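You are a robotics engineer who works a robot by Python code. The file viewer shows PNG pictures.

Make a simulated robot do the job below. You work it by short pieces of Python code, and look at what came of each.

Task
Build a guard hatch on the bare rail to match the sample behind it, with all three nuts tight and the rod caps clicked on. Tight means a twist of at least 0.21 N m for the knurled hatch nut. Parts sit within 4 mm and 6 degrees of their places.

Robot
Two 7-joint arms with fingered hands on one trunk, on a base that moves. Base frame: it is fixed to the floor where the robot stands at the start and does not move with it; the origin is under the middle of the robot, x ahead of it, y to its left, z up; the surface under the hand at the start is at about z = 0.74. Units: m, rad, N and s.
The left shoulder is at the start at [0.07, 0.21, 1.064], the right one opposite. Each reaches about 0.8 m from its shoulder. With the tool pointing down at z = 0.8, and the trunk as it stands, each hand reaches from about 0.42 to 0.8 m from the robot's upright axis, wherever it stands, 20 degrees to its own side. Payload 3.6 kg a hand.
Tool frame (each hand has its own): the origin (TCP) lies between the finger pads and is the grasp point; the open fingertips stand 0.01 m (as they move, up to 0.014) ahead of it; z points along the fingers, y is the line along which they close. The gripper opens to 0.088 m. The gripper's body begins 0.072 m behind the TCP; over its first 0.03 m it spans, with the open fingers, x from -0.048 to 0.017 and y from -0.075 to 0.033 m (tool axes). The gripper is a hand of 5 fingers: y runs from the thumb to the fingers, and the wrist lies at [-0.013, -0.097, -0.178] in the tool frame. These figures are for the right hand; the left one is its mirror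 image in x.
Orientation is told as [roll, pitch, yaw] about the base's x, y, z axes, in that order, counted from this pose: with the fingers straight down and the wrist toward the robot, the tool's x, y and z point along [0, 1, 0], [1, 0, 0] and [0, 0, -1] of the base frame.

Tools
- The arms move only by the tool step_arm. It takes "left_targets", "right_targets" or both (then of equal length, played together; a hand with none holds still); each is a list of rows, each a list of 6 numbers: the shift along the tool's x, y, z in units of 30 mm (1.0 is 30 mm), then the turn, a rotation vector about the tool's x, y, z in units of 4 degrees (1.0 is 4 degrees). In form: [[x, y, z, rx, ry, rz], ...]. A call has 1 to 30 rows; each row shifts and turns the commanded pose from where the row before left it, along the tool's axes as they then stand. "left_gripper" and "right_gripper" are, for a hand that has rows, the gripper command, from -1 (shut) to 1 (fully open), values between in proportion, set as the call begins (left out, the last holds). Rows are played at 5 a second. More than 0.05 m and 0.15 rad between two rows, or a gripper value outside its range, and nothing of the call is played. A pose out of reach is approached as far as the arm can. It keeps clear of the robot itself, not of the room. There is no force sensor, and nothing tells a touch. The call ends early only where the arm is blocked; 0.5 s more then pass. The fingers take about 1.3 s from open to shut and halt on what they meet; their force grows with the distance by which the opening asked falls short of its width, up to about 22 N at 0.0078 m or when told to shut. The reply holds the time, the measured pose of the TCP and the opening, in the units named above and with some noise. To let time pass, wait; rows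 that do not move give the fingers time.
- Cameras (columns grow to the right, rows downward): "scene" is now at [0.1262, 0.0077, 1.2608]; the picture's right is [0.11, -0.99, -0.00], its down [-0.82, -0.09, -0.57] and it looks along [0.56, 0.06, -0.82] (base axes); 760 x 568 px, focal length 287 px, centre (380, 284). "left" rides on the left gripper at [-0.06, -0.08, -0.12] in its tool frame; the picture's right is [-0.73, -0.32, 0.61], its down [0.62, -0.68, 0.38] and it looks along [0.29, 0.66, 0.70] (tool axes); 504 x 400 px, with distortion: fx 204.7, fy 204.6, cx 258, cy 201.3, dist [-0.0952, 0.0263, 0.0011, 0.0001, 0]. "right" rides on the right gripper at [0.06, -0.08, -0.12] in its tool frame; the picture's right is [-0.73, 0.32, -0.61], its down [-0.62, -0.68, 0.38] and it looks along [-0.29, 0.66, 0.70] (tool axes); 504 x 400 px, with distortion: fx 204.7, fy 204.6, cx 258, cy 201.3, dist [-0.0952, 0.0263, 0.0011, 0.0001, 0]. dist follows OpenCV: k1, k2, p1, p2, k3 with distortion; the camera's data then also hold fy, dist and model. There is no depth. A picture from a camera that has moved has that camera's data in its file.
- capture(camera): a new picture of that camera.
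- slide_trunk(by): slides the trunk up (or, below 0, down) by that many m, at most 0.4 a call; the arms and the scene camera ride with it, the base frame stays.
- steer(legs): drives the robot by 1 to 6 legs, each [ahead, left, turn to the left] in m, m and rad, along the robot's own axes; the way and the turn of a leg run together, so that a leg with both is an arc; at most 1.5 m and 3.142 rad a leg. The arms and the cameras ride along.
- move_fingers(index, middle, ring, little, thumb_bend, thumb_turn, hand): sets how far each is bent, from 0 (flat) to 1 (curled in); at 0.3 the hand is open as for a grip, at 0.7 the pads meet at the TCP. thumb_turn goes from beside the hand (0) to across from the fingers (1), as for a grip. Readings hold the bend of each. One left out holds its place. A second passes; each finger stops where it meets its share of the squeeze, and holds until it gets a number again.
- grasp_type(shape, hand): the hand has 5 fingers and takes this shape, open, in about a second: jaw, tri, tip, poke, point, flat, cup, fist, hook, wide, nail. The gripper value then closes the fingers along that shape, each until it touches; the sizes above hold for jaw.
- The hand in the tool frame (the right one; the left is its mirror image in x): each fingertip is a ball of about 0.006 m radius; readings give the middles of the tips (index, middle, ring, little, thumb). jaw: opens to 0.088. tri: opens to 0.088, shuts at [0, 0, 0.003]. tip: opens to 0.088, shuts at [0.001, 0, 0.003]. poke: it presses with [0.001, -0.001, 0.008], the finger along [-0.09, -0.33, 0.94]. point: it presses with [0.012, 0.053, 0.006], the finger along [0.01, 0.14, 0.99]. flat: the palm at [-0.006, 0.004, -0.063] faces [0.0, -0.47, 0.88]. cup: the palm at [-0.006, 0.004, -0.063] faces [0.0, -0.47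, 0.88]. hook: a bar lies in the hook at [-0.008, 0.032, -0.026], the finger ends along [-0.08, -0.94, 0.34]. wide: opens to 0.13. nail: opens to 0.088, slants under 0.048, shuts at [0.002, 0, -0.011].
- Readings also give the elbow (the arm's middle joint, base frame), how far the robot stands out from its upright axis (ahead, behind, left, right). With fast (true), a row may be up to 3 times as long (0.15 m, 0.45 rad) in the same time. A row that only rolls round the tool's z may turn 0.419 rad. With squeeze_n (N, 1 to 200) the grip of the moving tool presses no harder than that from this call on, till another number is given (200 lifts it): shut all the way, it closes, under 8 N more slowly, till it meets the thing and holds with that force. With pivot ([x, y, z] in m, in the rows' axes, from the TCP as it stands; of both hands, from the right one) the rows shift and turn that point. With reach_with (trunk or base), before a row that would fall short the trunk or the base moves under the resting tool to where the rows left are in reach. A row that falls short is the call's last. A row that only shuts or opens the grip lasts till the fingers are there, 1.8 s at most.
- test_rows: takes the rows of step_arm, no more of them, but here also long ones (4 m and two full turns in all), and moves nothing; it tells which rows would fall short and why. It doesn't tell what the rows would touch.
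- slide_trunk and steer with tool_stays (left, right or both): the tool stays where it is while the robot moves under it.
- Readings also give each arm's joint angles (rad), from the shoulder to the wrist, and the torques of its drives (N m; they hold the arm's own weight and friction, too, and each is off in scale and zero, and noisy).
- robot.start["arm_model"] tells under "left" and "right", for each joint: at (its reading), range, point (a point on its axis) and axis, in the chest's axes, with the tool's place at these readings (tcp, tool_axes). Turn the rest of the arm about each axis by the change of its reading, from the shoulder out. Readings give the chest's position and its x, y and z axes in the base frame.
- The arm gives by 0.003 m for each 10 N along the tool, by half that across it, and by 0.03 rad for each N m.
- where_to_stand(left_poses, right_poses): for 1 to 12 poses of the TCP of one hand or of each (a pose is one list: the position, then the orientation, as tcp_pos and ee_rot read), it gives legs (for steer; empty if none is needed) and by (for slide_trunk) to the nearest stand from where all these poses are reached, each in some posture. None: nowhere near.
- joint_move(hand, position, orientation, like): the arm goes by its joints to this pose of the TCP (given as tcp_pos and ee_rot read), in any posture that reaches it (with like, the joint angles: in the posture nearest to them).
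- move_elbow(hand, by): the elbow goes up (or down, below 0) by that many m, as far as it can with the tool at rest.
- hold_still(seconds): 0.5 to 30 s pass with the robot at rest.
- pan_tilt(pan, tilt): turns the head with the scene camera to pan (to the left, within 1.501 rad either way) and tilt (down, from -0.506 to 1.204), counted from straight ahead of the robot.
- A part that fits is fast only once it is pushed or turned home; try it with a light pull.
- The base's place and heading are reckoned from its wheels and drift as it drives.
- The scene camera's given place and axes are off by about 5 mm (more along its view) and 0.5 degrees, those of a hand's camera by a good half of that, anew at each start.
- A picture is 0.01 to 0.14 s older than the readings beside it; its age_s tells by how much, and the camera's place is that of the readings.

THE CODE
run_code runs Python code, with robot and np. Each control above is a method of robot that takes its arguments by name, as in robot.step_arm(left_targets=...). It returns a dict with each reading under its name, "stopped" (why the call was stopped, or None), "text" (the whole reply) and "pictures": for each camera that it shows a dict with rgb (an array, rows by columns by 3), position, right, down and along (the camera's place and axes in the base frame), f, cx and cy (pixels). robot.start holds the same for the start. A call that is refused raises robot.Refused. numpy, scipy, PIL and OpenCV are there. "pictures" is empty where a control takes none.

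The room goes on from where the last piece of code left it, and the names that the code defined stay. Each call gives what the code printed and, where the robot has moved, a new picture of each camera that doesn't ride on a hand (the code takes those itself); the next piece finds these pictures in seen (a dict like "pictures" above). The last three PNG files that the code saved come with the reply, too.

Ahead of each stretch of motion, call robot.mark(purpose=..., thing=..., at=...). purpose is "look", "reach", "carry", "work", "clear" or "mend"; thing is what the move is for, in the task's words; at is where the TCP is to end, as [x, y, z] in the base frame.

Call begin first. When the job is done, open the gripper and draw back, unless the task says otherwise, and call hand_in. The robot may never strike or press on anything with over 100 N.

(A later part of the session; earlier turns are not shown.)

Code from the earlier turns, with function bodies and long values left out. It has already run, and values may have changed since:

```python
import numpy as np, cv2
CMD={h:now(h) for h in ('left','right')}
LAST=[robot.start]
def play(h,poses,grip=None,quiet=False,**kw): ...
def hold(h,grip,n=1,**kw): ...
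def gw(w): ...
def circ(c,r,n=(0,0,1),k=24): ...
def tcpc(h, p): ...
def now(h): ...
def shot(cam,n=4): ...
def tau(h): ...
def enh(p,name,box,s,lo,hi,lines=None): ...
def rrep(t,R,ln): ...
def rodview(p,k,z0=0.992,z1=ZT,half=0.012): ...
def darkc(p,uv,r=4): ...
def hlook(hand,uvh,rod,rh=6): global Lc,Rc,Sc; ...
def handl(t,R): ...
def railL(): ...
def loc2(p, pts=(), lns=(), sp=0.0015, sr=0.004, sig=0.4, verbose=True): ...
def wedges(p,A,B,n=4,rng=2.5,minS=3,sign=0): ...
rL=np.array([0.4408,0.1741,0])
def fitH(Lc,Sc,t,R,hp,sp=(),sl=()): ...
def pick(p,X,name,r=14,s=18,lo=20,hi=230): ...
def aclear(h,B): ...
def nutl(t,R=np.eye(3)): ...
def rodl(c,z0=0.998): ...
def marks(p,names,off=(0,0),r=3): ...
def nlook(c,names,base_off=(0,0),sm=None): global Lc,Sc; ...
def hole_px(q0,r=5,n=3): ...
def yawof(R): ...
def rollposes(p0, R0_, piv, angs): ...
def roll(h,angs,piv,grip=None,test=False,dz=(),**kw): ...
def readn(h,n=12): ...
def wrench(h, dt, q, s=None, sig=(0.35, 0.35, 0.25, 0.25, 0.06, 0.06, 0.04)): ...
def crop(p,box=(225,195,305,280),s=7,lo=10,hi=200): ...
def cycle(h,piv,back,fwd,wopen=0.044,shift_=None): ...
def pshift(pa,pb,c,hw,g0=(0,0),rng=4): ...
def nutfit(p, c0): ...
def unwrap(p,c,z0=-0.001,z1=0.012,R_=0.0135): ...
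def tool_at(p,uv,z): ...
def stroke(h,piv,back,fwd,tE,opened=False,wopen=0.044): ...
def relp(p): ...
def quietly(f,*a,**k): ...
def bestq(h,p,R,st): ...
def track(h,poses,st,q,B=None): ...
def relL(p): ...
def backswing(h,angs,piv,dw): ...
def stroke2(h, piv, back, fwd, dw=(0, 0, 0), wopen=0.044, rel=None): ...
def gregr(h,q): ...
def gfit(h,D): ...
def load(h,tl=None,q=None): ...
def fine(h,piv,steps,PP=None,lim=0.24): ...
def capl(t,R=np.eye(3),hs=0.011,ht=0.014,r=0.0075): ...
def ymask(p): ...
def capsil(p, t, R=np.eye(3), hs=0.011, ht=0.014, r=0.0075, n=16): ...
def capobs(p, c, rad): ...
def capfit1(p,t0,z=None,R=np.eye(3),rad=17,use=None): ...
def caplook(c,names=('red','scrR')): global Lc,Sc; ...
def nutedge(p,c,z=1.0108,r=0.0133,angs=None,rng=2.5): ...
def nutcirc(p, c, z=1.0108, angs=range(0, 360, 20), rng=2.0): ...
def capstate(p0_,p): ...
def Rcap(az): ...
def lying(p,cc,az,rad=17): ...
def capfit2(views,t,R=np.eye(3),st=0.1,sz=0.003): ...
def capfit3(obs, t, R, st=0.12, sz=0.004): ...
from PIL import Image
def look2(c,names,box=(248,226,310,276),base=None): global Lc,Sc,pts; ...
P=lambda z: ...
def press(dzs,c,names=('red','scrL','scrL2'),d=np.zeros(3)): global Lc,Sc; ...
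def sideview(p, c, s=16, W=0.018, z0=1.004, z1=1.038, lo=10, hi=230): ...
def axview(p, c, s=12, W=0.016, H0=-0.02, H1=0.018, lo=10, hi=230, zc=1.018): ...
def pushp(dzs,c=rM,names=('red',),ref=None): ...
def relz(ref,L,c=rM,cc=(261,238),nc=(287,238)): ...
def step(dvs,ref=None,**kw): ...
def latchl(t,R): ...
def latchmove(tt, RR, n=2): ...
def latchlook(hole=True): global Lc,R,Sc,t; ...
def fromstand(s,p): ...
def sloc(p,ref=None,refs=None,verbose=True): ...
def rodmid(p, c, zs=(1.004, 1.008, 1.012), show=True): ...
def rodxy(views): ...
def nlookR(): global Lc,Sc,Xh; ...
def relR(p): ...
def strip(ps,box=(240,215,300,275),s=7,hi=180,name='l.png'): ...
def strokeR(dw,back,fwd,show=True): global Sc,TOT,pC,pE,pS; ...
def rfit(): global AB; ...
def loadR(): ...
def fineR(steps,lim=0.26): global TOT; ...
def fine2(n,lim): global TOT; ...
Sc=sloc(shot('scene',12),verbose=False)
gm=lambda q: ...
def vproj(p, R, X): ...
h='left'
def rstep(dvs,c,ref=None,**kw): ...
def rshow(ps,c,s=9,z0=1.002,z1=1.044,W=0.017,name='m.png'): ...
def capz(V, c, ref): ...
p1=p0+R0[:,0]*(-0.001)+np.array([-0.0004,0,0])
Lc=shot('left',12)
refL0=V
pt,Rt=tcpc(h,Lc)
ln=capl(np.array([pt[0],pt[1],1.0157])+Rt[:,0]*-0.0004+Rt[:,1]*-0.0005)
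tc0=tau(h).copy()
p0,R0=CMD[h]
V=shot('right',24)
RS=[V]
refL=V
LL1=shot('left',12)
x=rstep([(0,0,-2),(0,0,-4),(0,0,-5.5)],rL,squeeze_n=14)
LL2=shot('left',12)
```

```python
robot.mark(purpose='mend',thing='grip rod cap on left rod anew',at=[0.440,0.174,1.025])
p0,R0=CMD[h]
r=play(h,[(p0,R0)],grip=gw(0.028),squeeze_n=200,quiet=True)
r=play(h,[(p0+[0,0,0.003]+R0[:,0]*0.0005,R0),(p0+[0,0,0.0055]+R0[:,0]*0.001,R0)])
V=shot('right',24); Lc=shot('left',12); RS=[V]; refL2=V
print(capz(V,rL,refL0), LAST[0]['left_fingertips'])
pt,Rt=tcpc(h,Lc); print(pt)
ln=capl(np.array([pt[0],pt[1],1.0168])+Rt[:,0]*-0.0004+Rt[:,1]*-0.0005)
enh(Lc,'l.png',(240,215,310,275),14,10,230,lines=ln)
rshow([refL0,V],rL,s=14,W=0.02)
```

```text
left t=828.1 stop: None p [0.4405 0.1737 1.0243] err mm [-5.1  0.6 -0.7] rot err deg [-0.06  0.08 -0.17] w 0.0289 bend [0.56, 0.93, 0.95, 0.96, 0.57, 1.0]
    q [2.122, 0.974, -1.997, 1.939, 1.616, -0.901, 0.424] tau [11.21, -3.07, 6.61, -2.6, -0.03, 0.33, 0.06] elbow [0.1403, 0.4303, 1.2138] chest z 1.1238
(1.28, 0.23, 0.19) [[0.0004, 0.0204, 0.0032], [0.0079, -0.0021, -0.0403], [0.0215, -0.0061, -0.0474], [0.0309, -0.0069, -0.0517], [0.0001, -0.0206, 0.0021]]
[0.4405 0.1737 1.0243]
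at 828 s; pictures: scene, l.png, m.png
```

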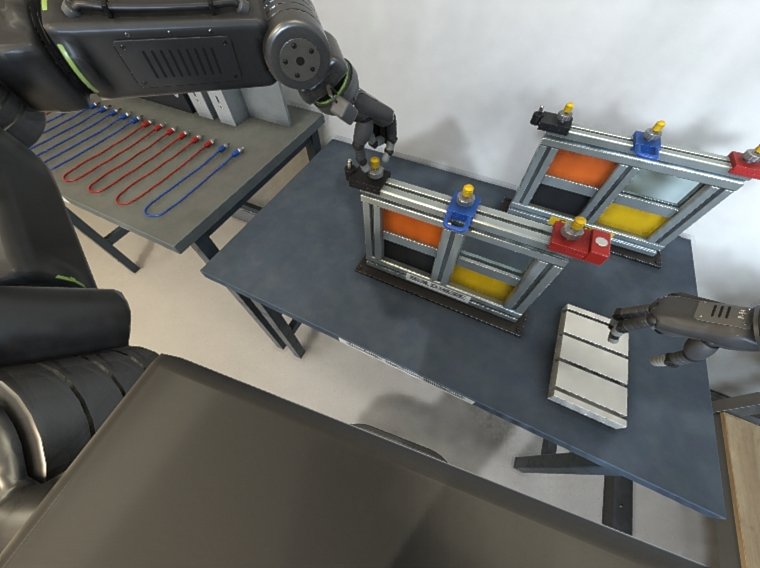

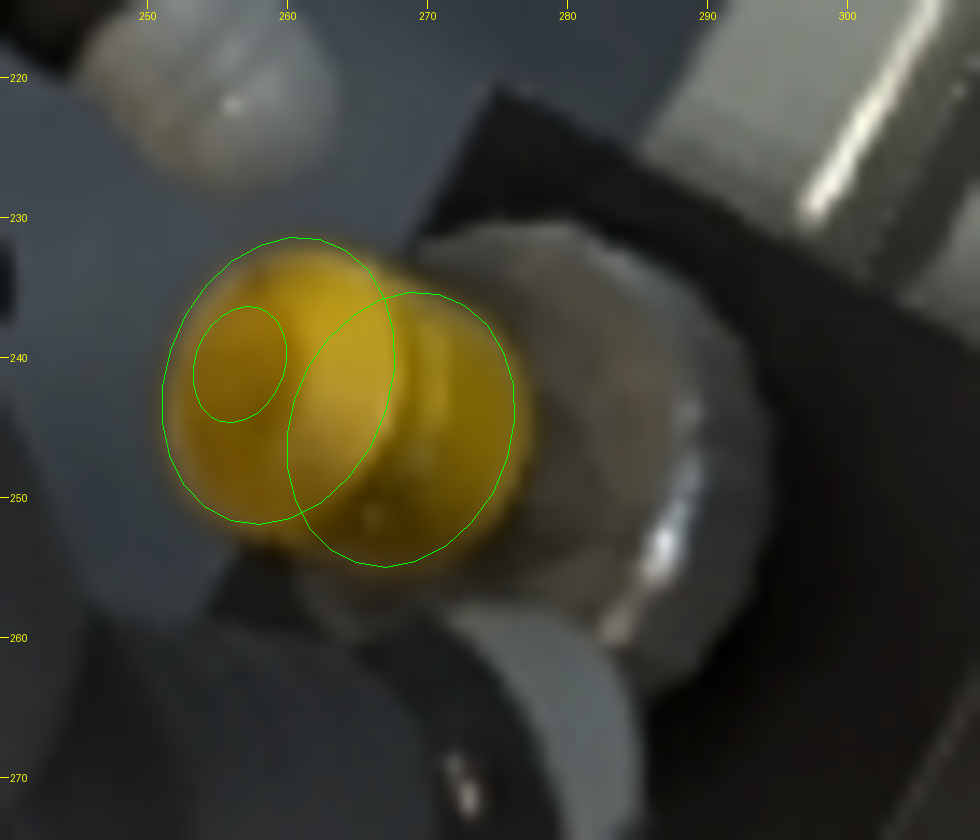

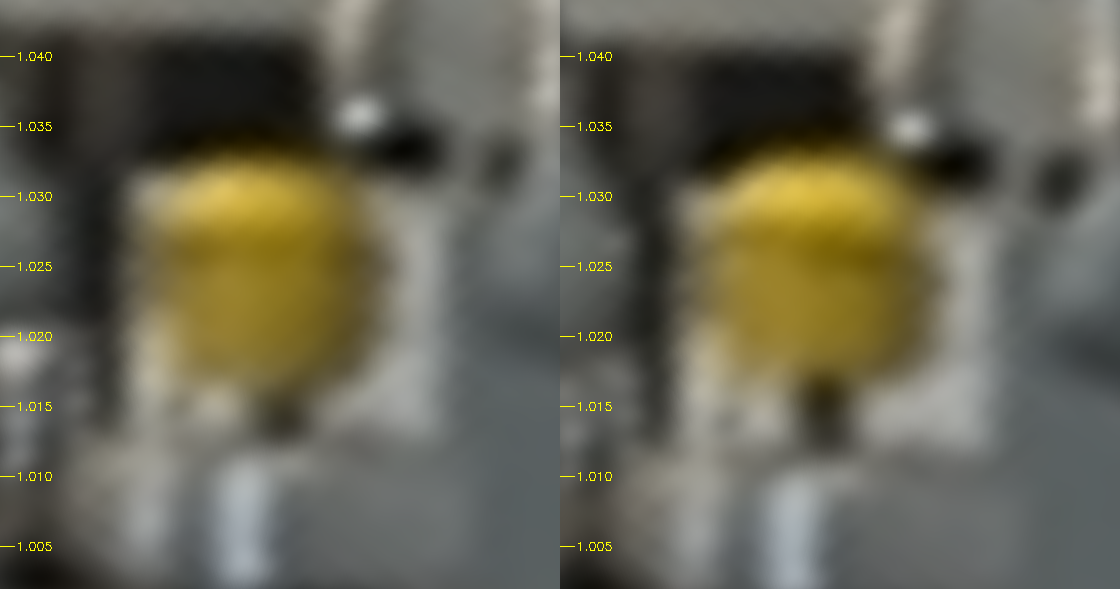

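```python
robot.mark(purpose='mend',thing='click rod cap on left rod home again',at=[0.440,0.174,1.020])
tc0=tau(h).copy()
p0,R0=CMD[h]
r=play(h,[(p0+R0[:,1]*-0.0004+[0,0,0.0005],R0)],grip=-1,squeeze_n=13,quiet=True)
x=quietly(wrench,h,tau(h)-tc0,LAST[0][h+'_joint angles']); print(np.round(x,2), LAST[0]['left_fingertips'],now(h)[0])
V=shot('right',24); RS=[V]; refL=V; LL1=shot('left',12)
print(capz(V,rL,refL2))
rshow([refL2,V],rL,s=14,W=0.02)
enh(LL1,'l.png',(240,215,310,275),14,10,230)
```

```text
[-0.02  0.35  1.12 -0.04  0.02 -0.07] [[-0.0013, 0.0094, 0.004], [0.0085, -0.003, -0.0458], [0.0211, -0.006, -0.0509], [0.0299, -0.007, -0.0563], [-0.0003, -0.0117, 0.0021]] [0.4404 0.1738 1.0249]
(0.73, 0.23, 0.12)
at 830 s; pictures: scene, m.png, l.png
```

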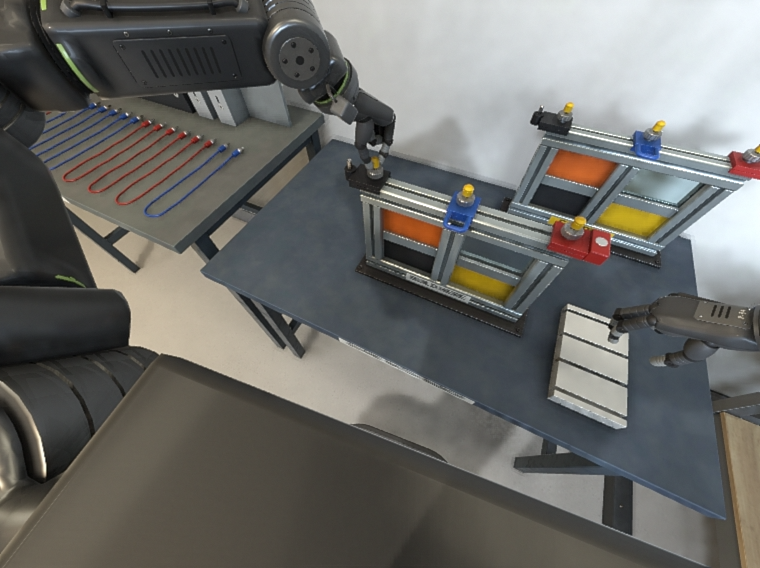

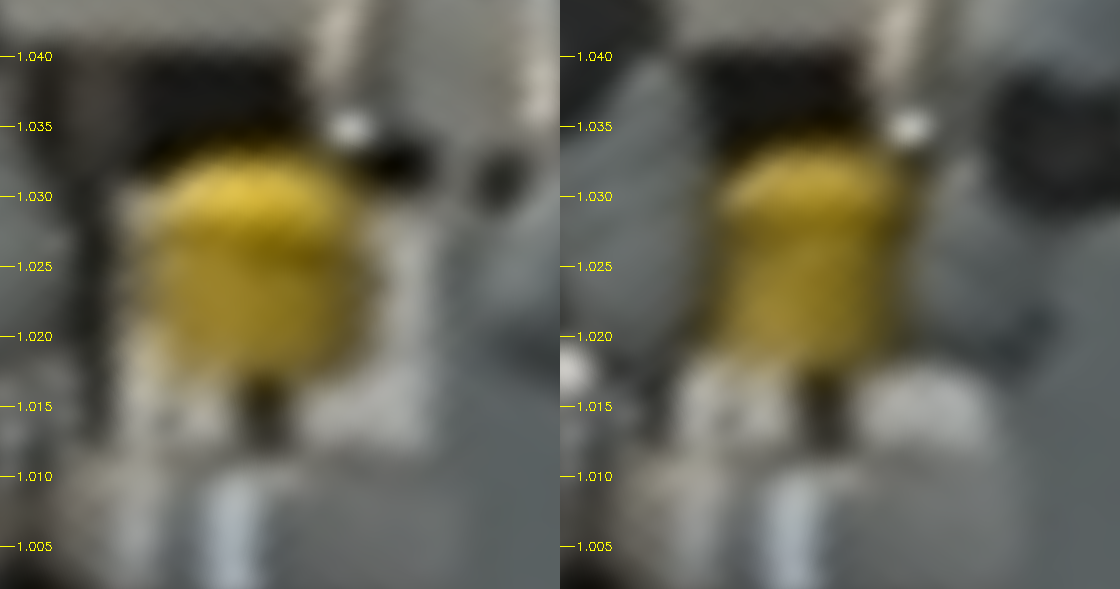

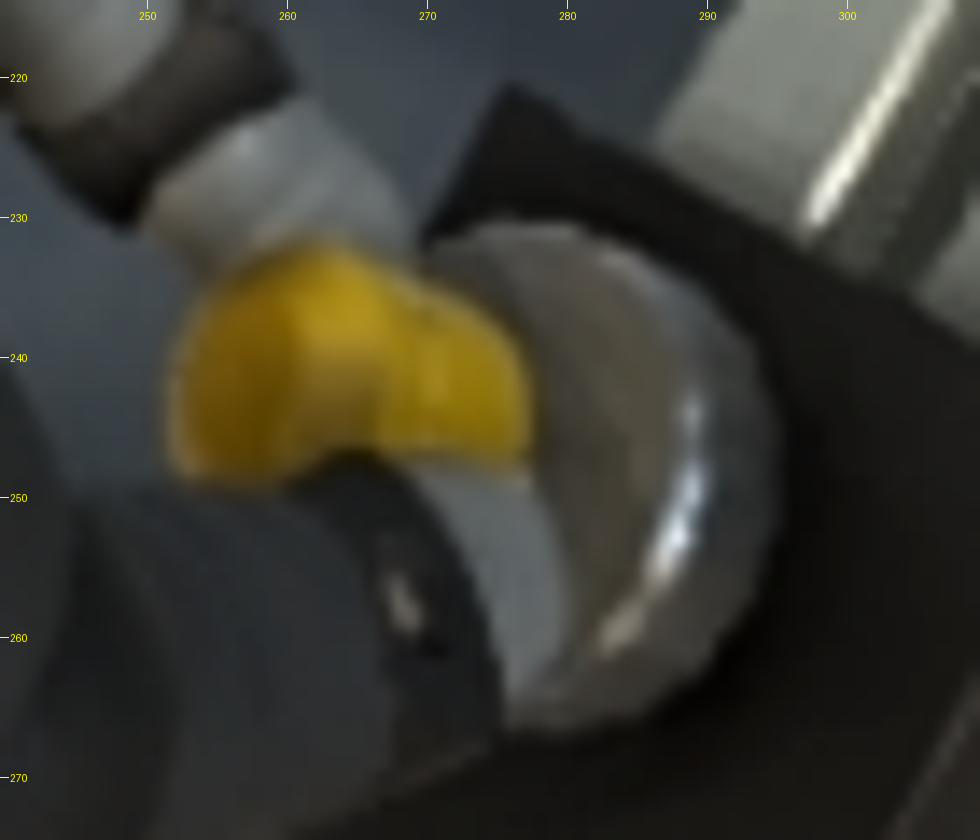

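```python
x=rstep([(0,0.1,-2),(0,0.3,-4.5)],rL,squeeze_n=13); print(capz(RS[-1],rL,refL0),capz(RS[-1],rL,refL2))
refL1=RS[-1]; LL2=shot('left',12)
rshow([refL0,refL2,RS[-1]],rL,s=11,W=0.018)
enh(LL2,'l.png',(240,215,310,275),14,10,230)
```

```text
cmd z 1021.0 tcp [ 440.5  172.8 1023.7] F [-0.   0.4  5.6] w 0.0088 index [-0.0013, 0.0094, 0.004] thumb [-0.0003, -0.0117, 0.0021] None
(1.33, 0.24, 0.2) (0.47, 0.19, 0.32)
at 831 s; pictures: scene, m.png, l.png
```

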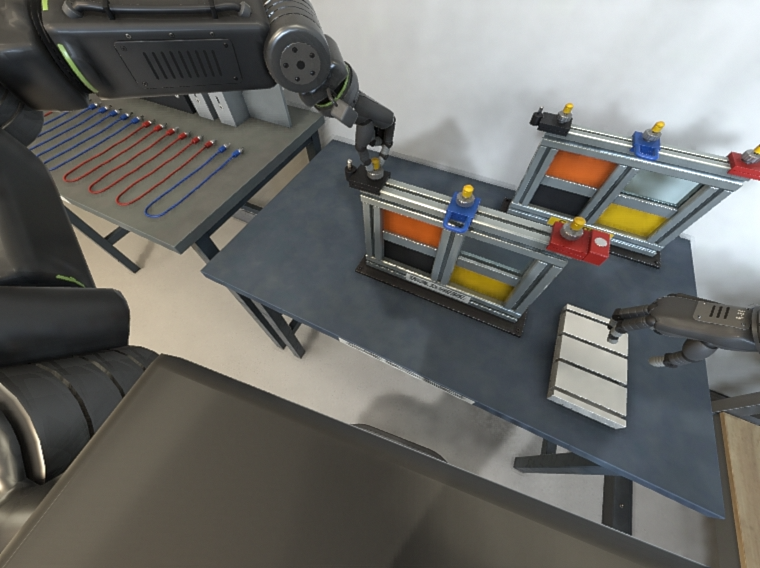

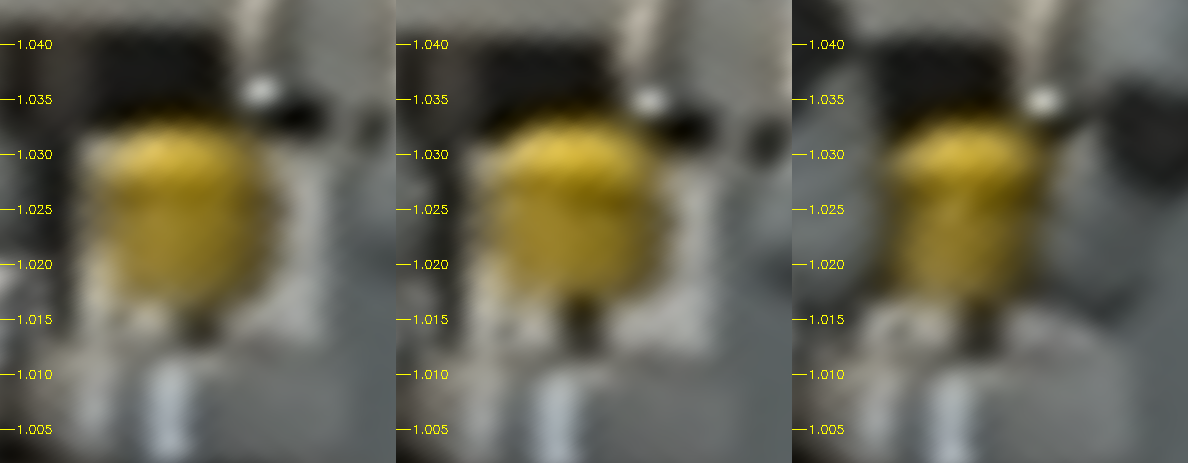

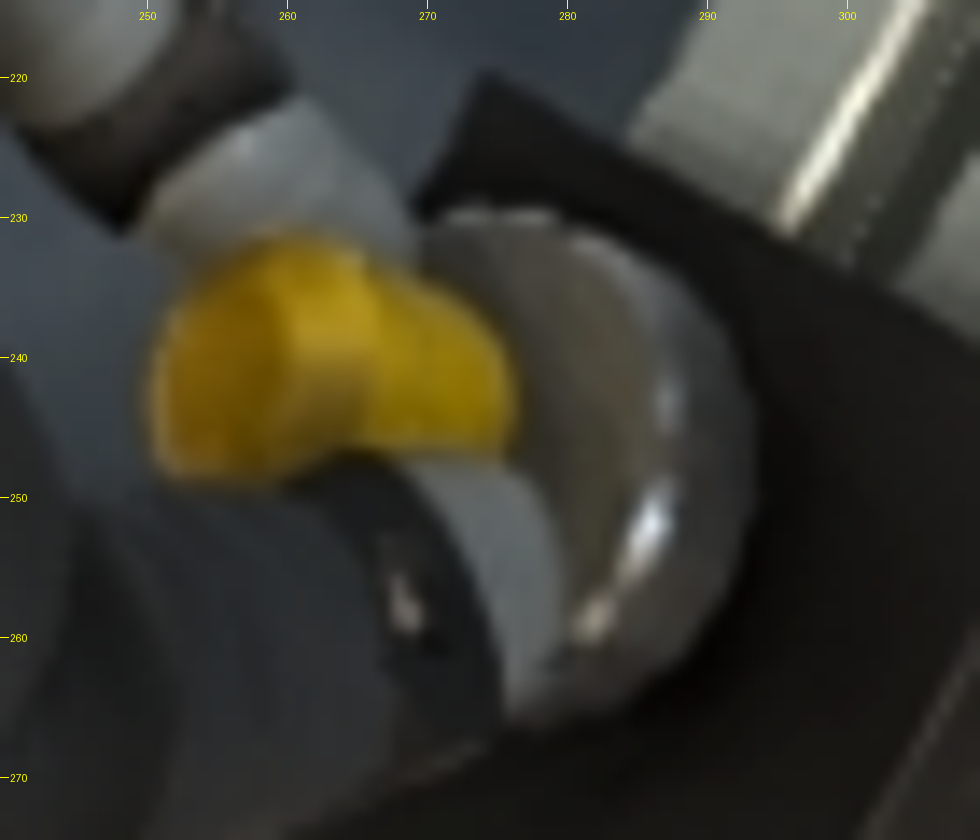

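```python
x=rstep([(0,0.3,-1.8),(0,0.7,-3.6)],rL,squeeze_n=13); print(capz(RS[-1],rL,refL0),capz(RS[-1],rL,refL1))
refL3=RS[-1]; LL3=shot('left',12)
rshow([refL0,refL1,RS[-1]],rL,s=11,W=0.018)
enh(LL3,'l.png',(240,215,310,275),14,10,230)
```

```text
cmd z 1017.4 tcp [ 440.9  173.9 1022.1] F [ 1.5 -0.  10.1] w 0.0081 index [-0.0013, 0.0087, 0.003] thumb [0.0003, -0.0113, 0.0017] None
(1.19, 0.22, 0.33) (-0.12, 0.12, 0.31)
at 832 s; pictures: scene, m.png, l.png
```

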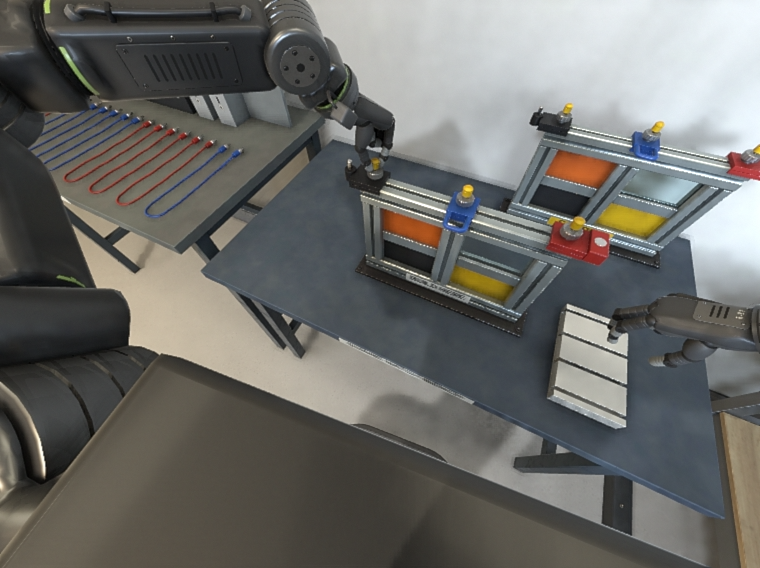

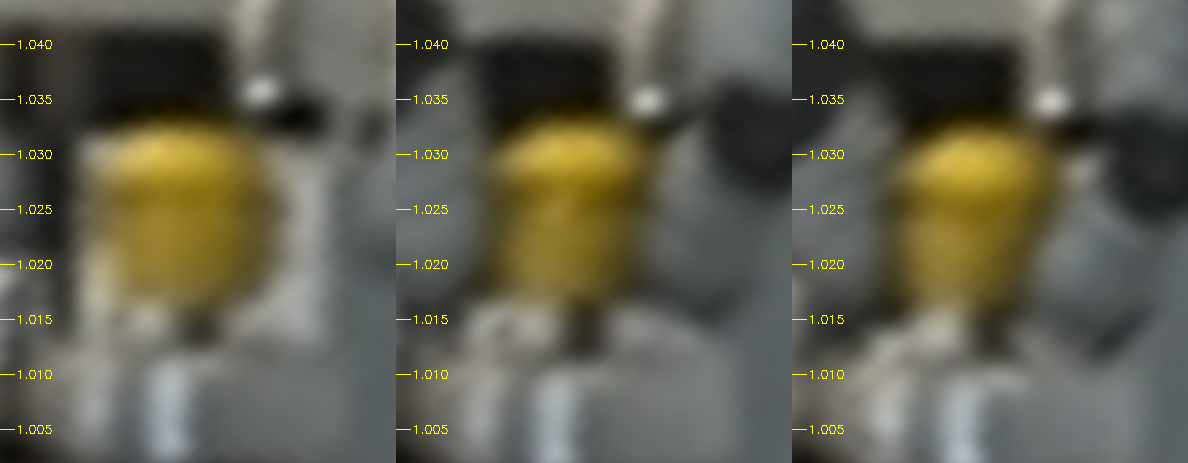

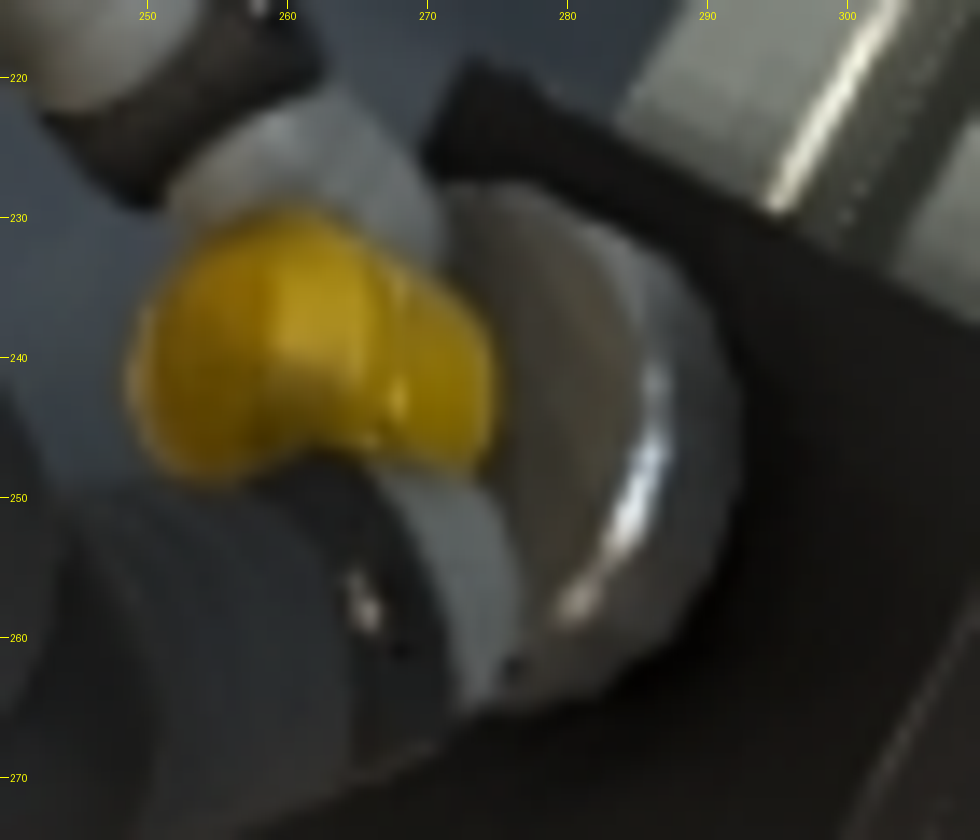

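```python
x=rstep([(-0.2,-0.1,-1.2),(-0.4,-0.1,-2.2)],rL,squeeze_n=14); print(capz(RS[-1],rL,refL0),capz(RS[-1],rL,refL1))
refL4=RS[-1]; LL4=shot('left',12)
rshow([refL0,refL3,RS[-1]],rL,s=11,W=0.018)
enh(LL4,'l.png',(240,215,310,275),14,10,230)
```

```text
cmd z 1015.2 tcp [ 440.4  174.4 1020.6] F [-2.7 -0.3 13.6] w 0.009 index [0.0002, 0.0088, 0.0032] thumb [-0.0049, -0.0097, 0.0023] None
(1.33, 0.28, 0.32) (0.15, 0.17, 0.33)
at 832 s; pictures: scene, m.png, l.png
```

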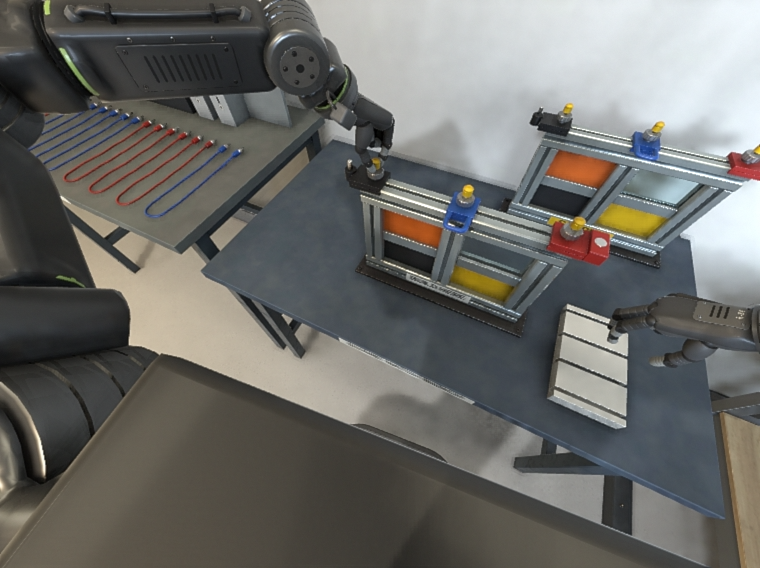

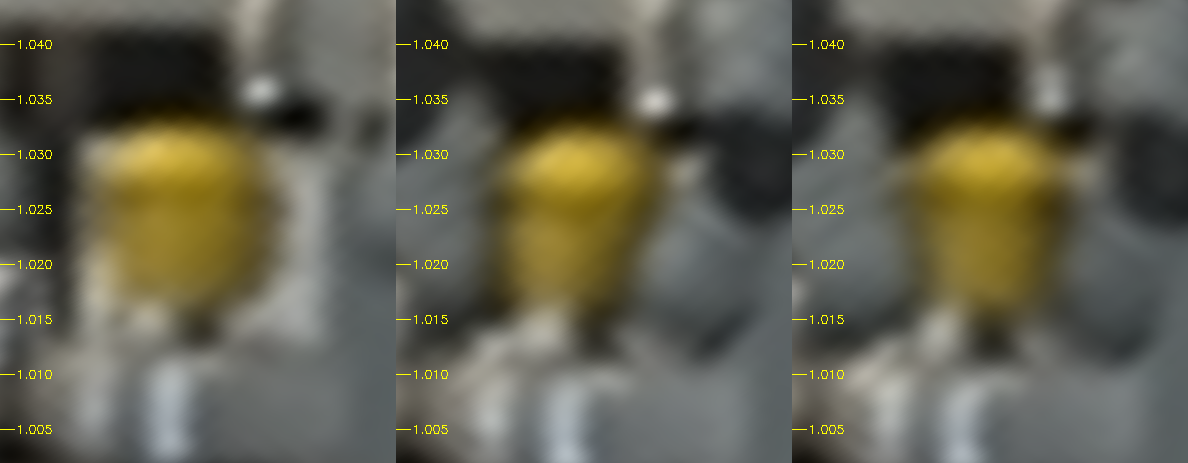

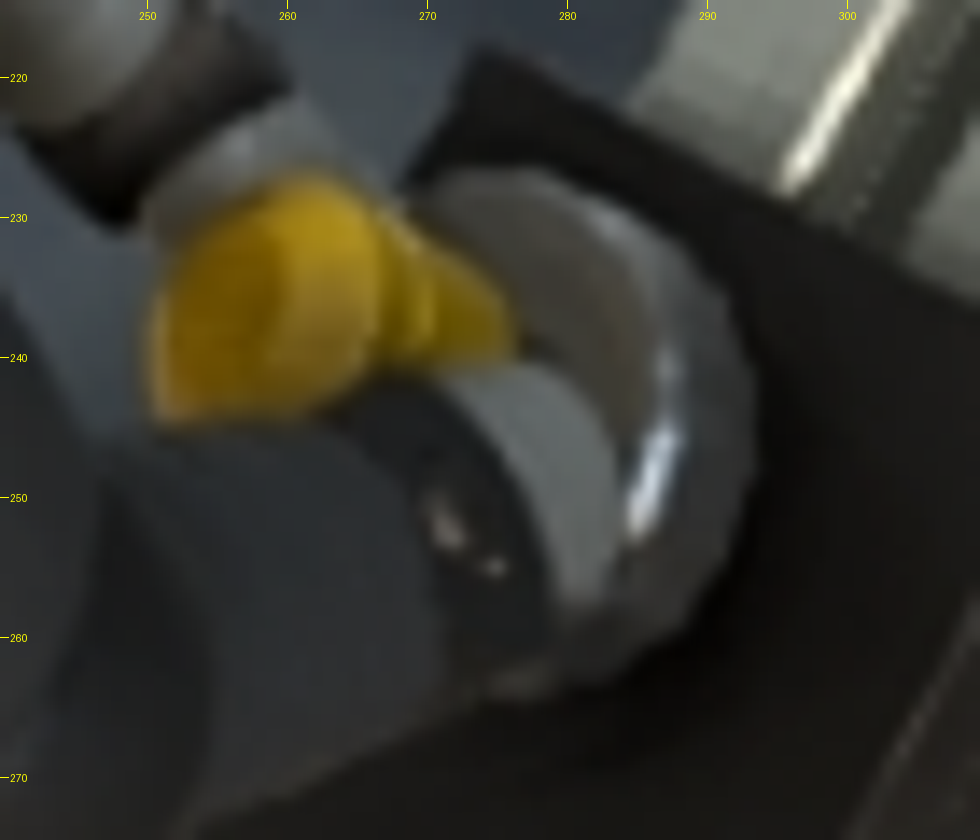

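```python
robot.mark(purpose='mend',thing='rod cap on left rod: let go, ready one finger to press it',at=[0.441,0.175,1.048])
p0,R0=CMD[h]
r=play(h,[(p0+[0,0,0.004],R0)],grip=gw(0.028),squeeze_n=200,quiet=True)
r=hold(h,gw(0.028),3,quiet=True)
print(LAST[0]['left_fingertips'],LAST[0]['left_width'])
V=shot('right',24); print(capz(V,rL,refL0))
rshow([refL0,refL2,V],rL,s=11,W=0.018)
```

```text
[[0.0001, 0.0206, 0.0028], [0.008, -0.0044, -0.0398], [0.0214, -0.0058, -0.0486], [0.0312, -0.0069, -0.0533], [-0.0005, -0.0205, 0.002]] 0.0314
(1.37, 0.21, 0.21)
at 834 s; pictures: scene, m.png
```

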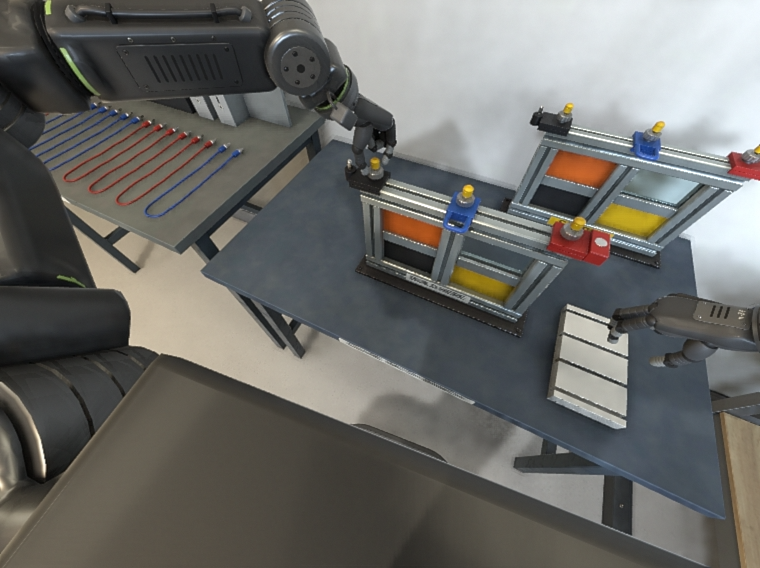

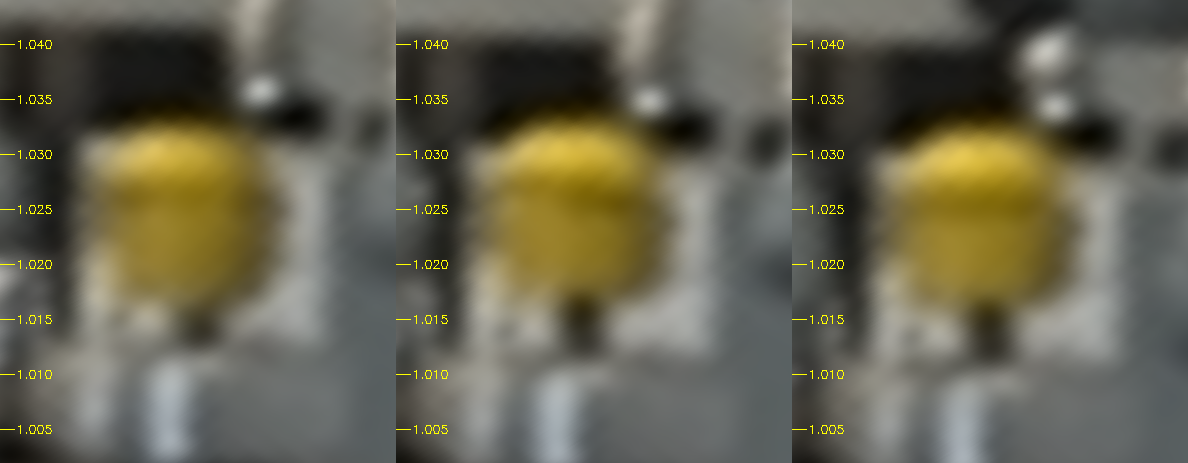

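```python
p0,R0=CMD[h]
p1=p0+R0[:,0]*0.001; p1[2]=1.053
r=play(h,[(p0+[0,0,0.012],R0),(p0+[0,0,0.026],R0),(p1,R0)],quiet=True)
r=robot.grasp_type(shape='poke',hand='left'); LAST[0]=r
print(r['left_fingertips'],r['left_bend'],r['left_width'])
V=shot('right',24); Lc=shot('left',12)
pt,Rt=tcpc(h,Lc); ft=np.array(r['left_fingertips'][0]); print(pt, pt+Rt@ft)
b=pt+Rt@ft
ln=capl(rL+[0,0,1.0168])+[circ(b,0.006)]
enh(Lc,'l.png',(240,215,320,285),12,10,230,lines=ln)
Image.fromarray(sideview(V,rL,s=11,W=0.025,z0=1.0,z1=1.07,lo=0,hi=220)).save('m.png')
```

```text
[[-0.0012, 0.0023, 0.0034], [0.0083, -0.0038, -0.0382], [0.0208, -0.0048, -0.0429], [0.0326, -0.0069, -0.0474], [-0.0096, 0.0021, -0.0335]] [0.7, 0.92, 0.93, 0.92, 1.0, 0.92] 0.0
[0.44   0.1771 1.0526] [0.4415 0.1749 1.0492]
at 837 s; pictures: scene, l.png, m.png
```

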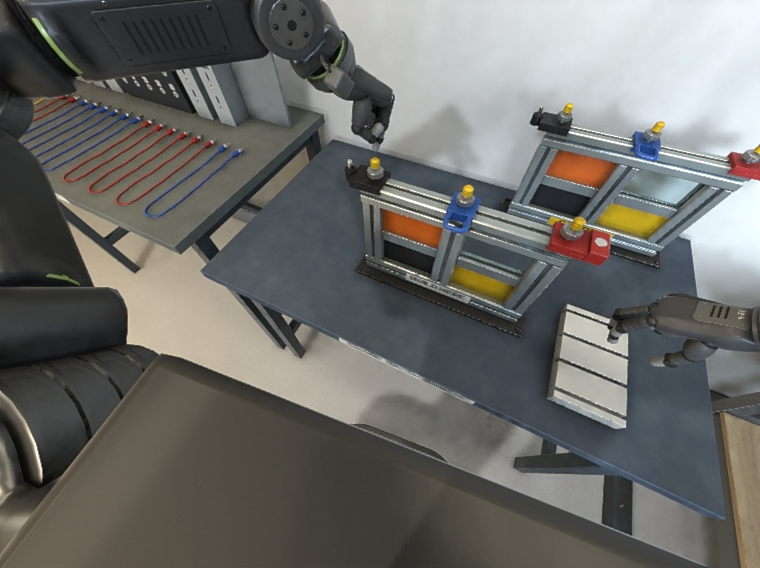

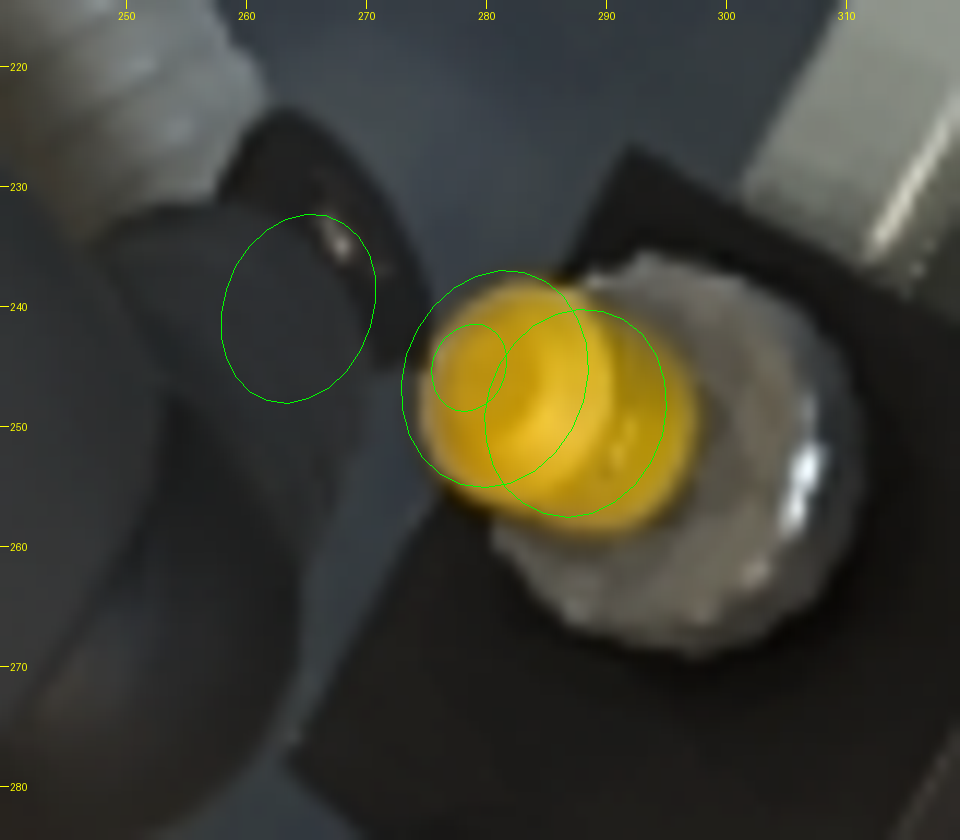

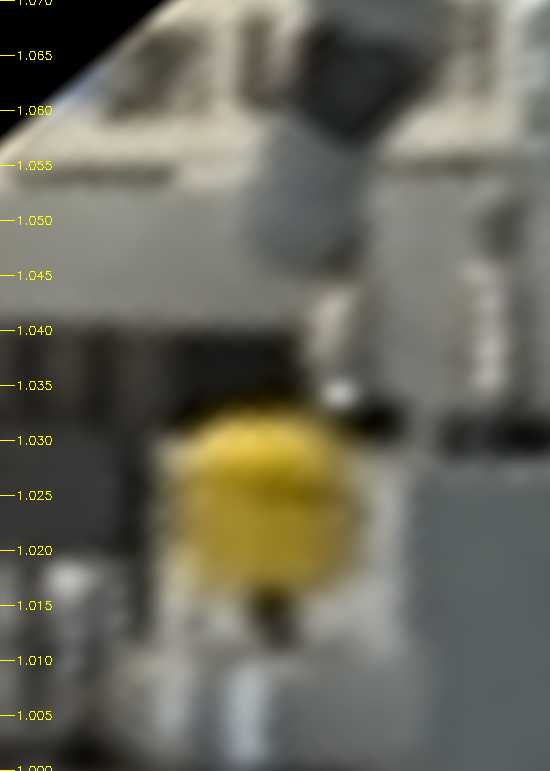

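```python
robot.mark(purpose='mend',thing='press rod cap on left rod home with one finger',at=[0.438,0.176,1.038])
p0,R0=CMD[h]
p1=p0+R0[:,0]*-0.0022+R0[:,1]*-0.0024; p1[2]=1.0432
r=play(h,[(p0+(p1-p0)*[1,1,0.6],R0),(p1,R0)],squeeze_n=200)
tc0=tau(h).copy()
def pokeview(name='m.png'):
    global V,Lc,Sc
    V=shot('right',24); Lc=shot('left',12); Sc=sloc(shot('scene',12),verbose=False)
    pt,Rt=tcpc(h,Lc); ft=np.array(LAST[0]['left_fingertips'][0]); print('tcp',pt,'ball',pt+Rt@ft,ft,'capz',capz(V,rL,refL0))
    ln=capl(np.r_[(pt+Rt@ft)[:2],1.0168])
    enh(Lc,'l.png',(245,215,315,275),14,10,230,lines=ln)
    Image.fromarray(np.concatenate([sideview(p,rL,s=11,W=0.022,z0=1.0,z1=1.06,lo=0,hi=230) for p in (V,Sc)],1)).save(name)
pokeview(); PK=[(V,Lc,Sc)]
```

```text
left t=838.0 stop: None p [0.4369 0.175  1.0431] err mm [-5.2  0.7 -0.1] rot err deg [-0.01  0.08 -0.31] w 0.0 bend [0.71, 0.93, 0.95, 0.96, 1.0, 1.0]
    q [2.152, 0.977, -1.977, 1.934, 1.655, -0.937, 0.405] tau [10.31, -3.1, 6.15, -2.75, -0.01, 0.46, 0.04] elbow [0.138, 0.4318, 1.2239] chest z 1.1244
tcp [0.4369 0.175  1.0431] ball [0.4361 0.1729 1.0398] [-0.0022  0.0003  0.0033] capz (1.16, 0.18, 0.19)
at 838 s; pictures: scene, l.png, m.png
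```

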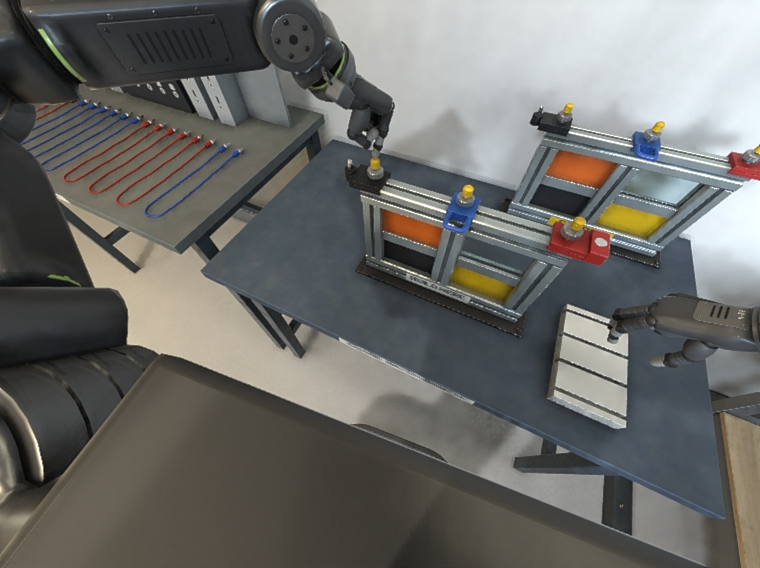

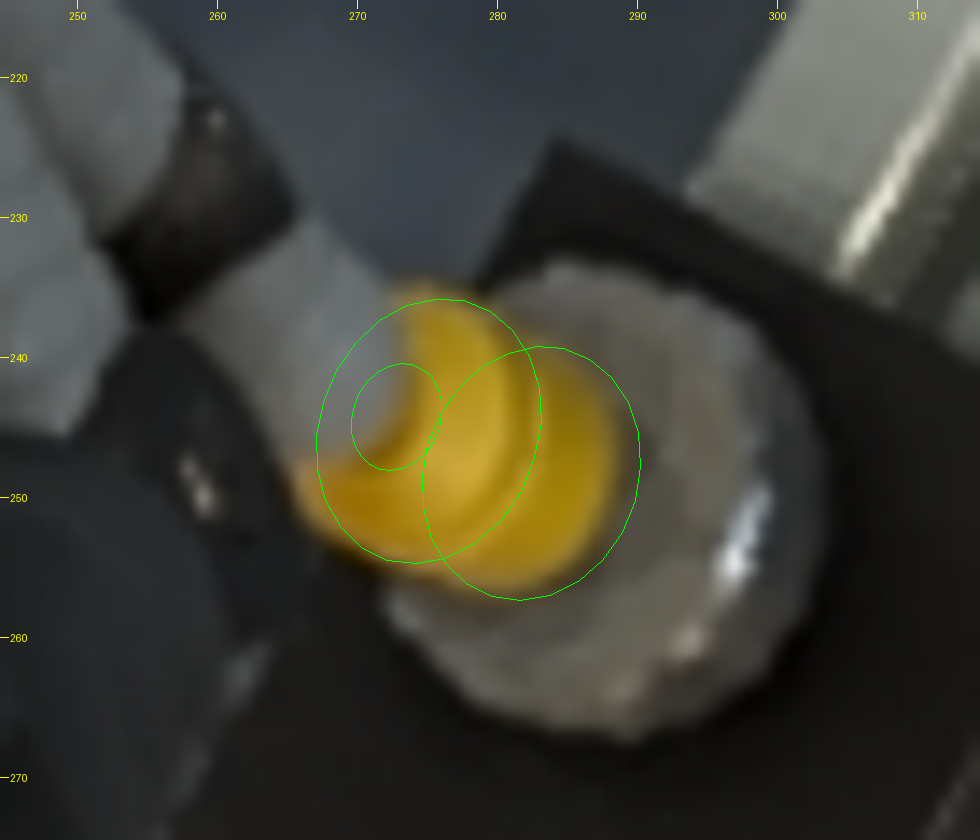

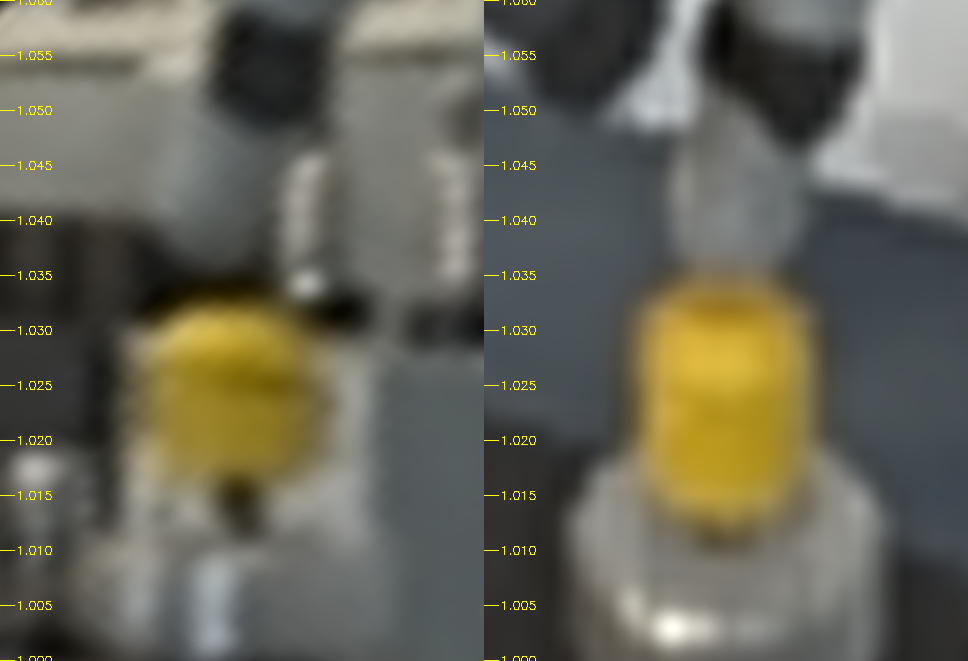

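```python
p0,R0=CMD[h]; d=(R0[:,0]*1.8+R0[:,1]*0.5)
x=rstep([d+[0,0,-0.5],d+[0,0,-2.5],d+[0,0,-4.5]],rL,squeeze_n=200)
pokeview(); PK.append((V,Lc,Sc))
```

```text
cmd z 1038.7 tcp [ 439.6  177.  1040.8] F [ 0.3 -0.3  2.3] w 0.0 index [-0.0022, 0.0003, 0.0033] thumb [-0.0049, -0.0027, -0.0347] None
tcp [0.4396 0.177  1.0408] ball [0.4388 0.1749 1.0375] [-0.0022  0.0003  0.0033] capz (0.68, 0.26, 0.19)
at 839 s; pictures: scene, l.png, m.png
```

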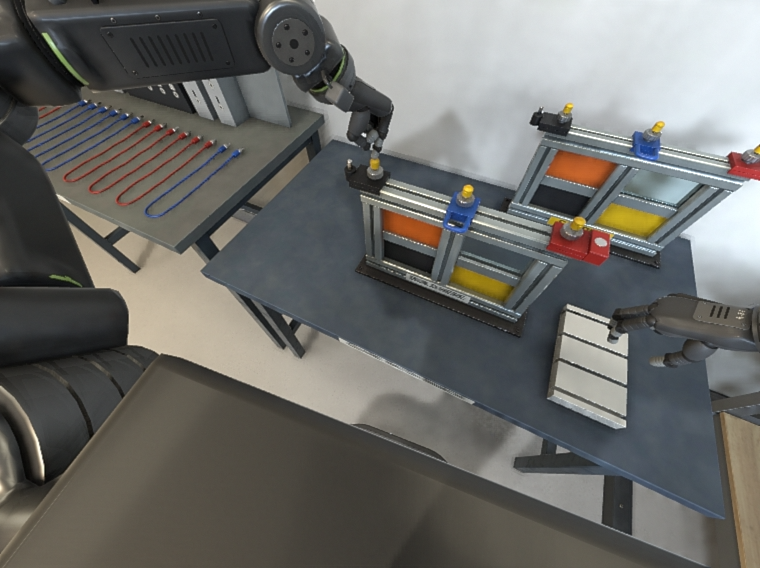

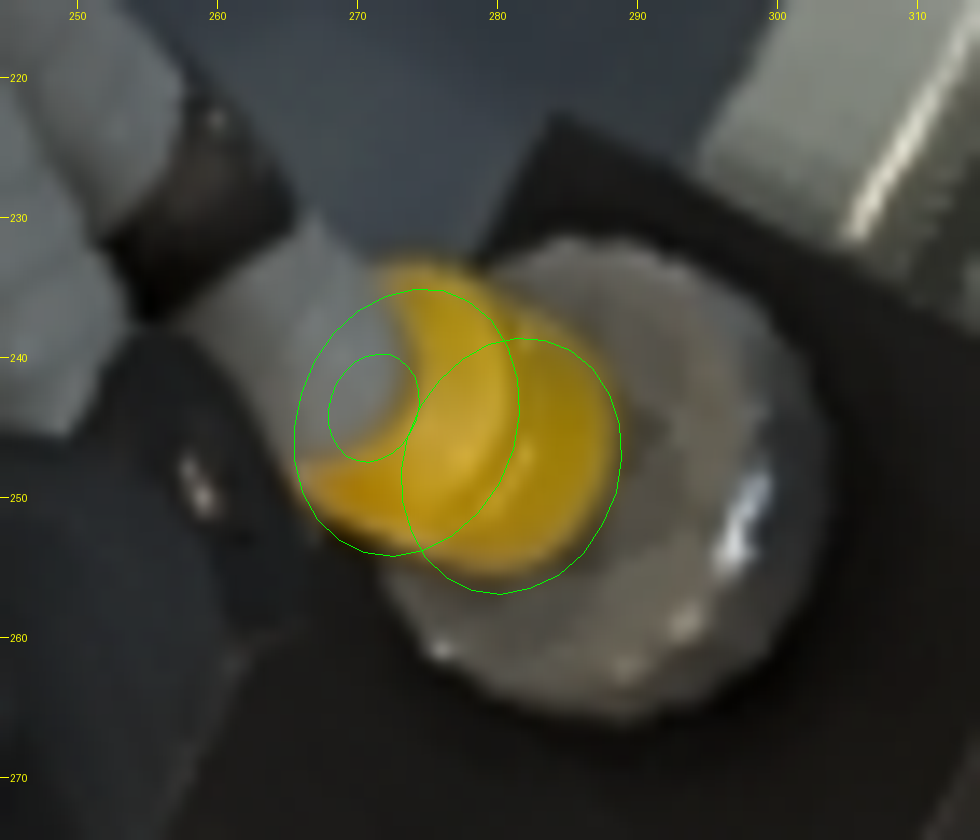

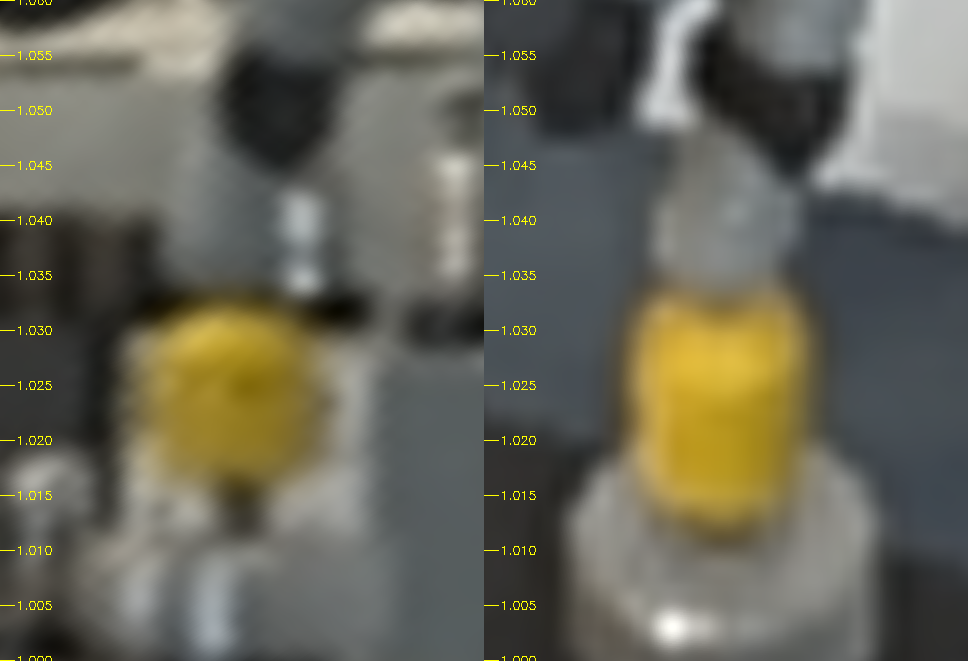

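```python
d=(R0[:,0]*0.2+R0[:,1]*0.7)
x=rstep([d*0.5+[0,0,-2.5],d+[0,0,-5]],rL,squeeze_n=200)
pokeview(); PK.append((V,Lc,Sc)); print(capz(V,rL,PK[1][0]))
```

```text
cmd z 1033.7 tcp [ 441.6  174.9 1037.7] F [ 1.2 -3.9  7.4] w 0.0 index [-0.0019, -0.0018, 0.0021] thumb [-0.0049, -0.0027, -0.0347] None
tcp [0.4416 0.1749 1.0377] ball [0.4391 0.1741 1.0356] [-0.0019 -0.0018  0.0021] capz (0.02, 0.29, 0.17)
(-0.57, 0.25, 0.16)
at 840 s; pictures: scene, l.png, m.png
```

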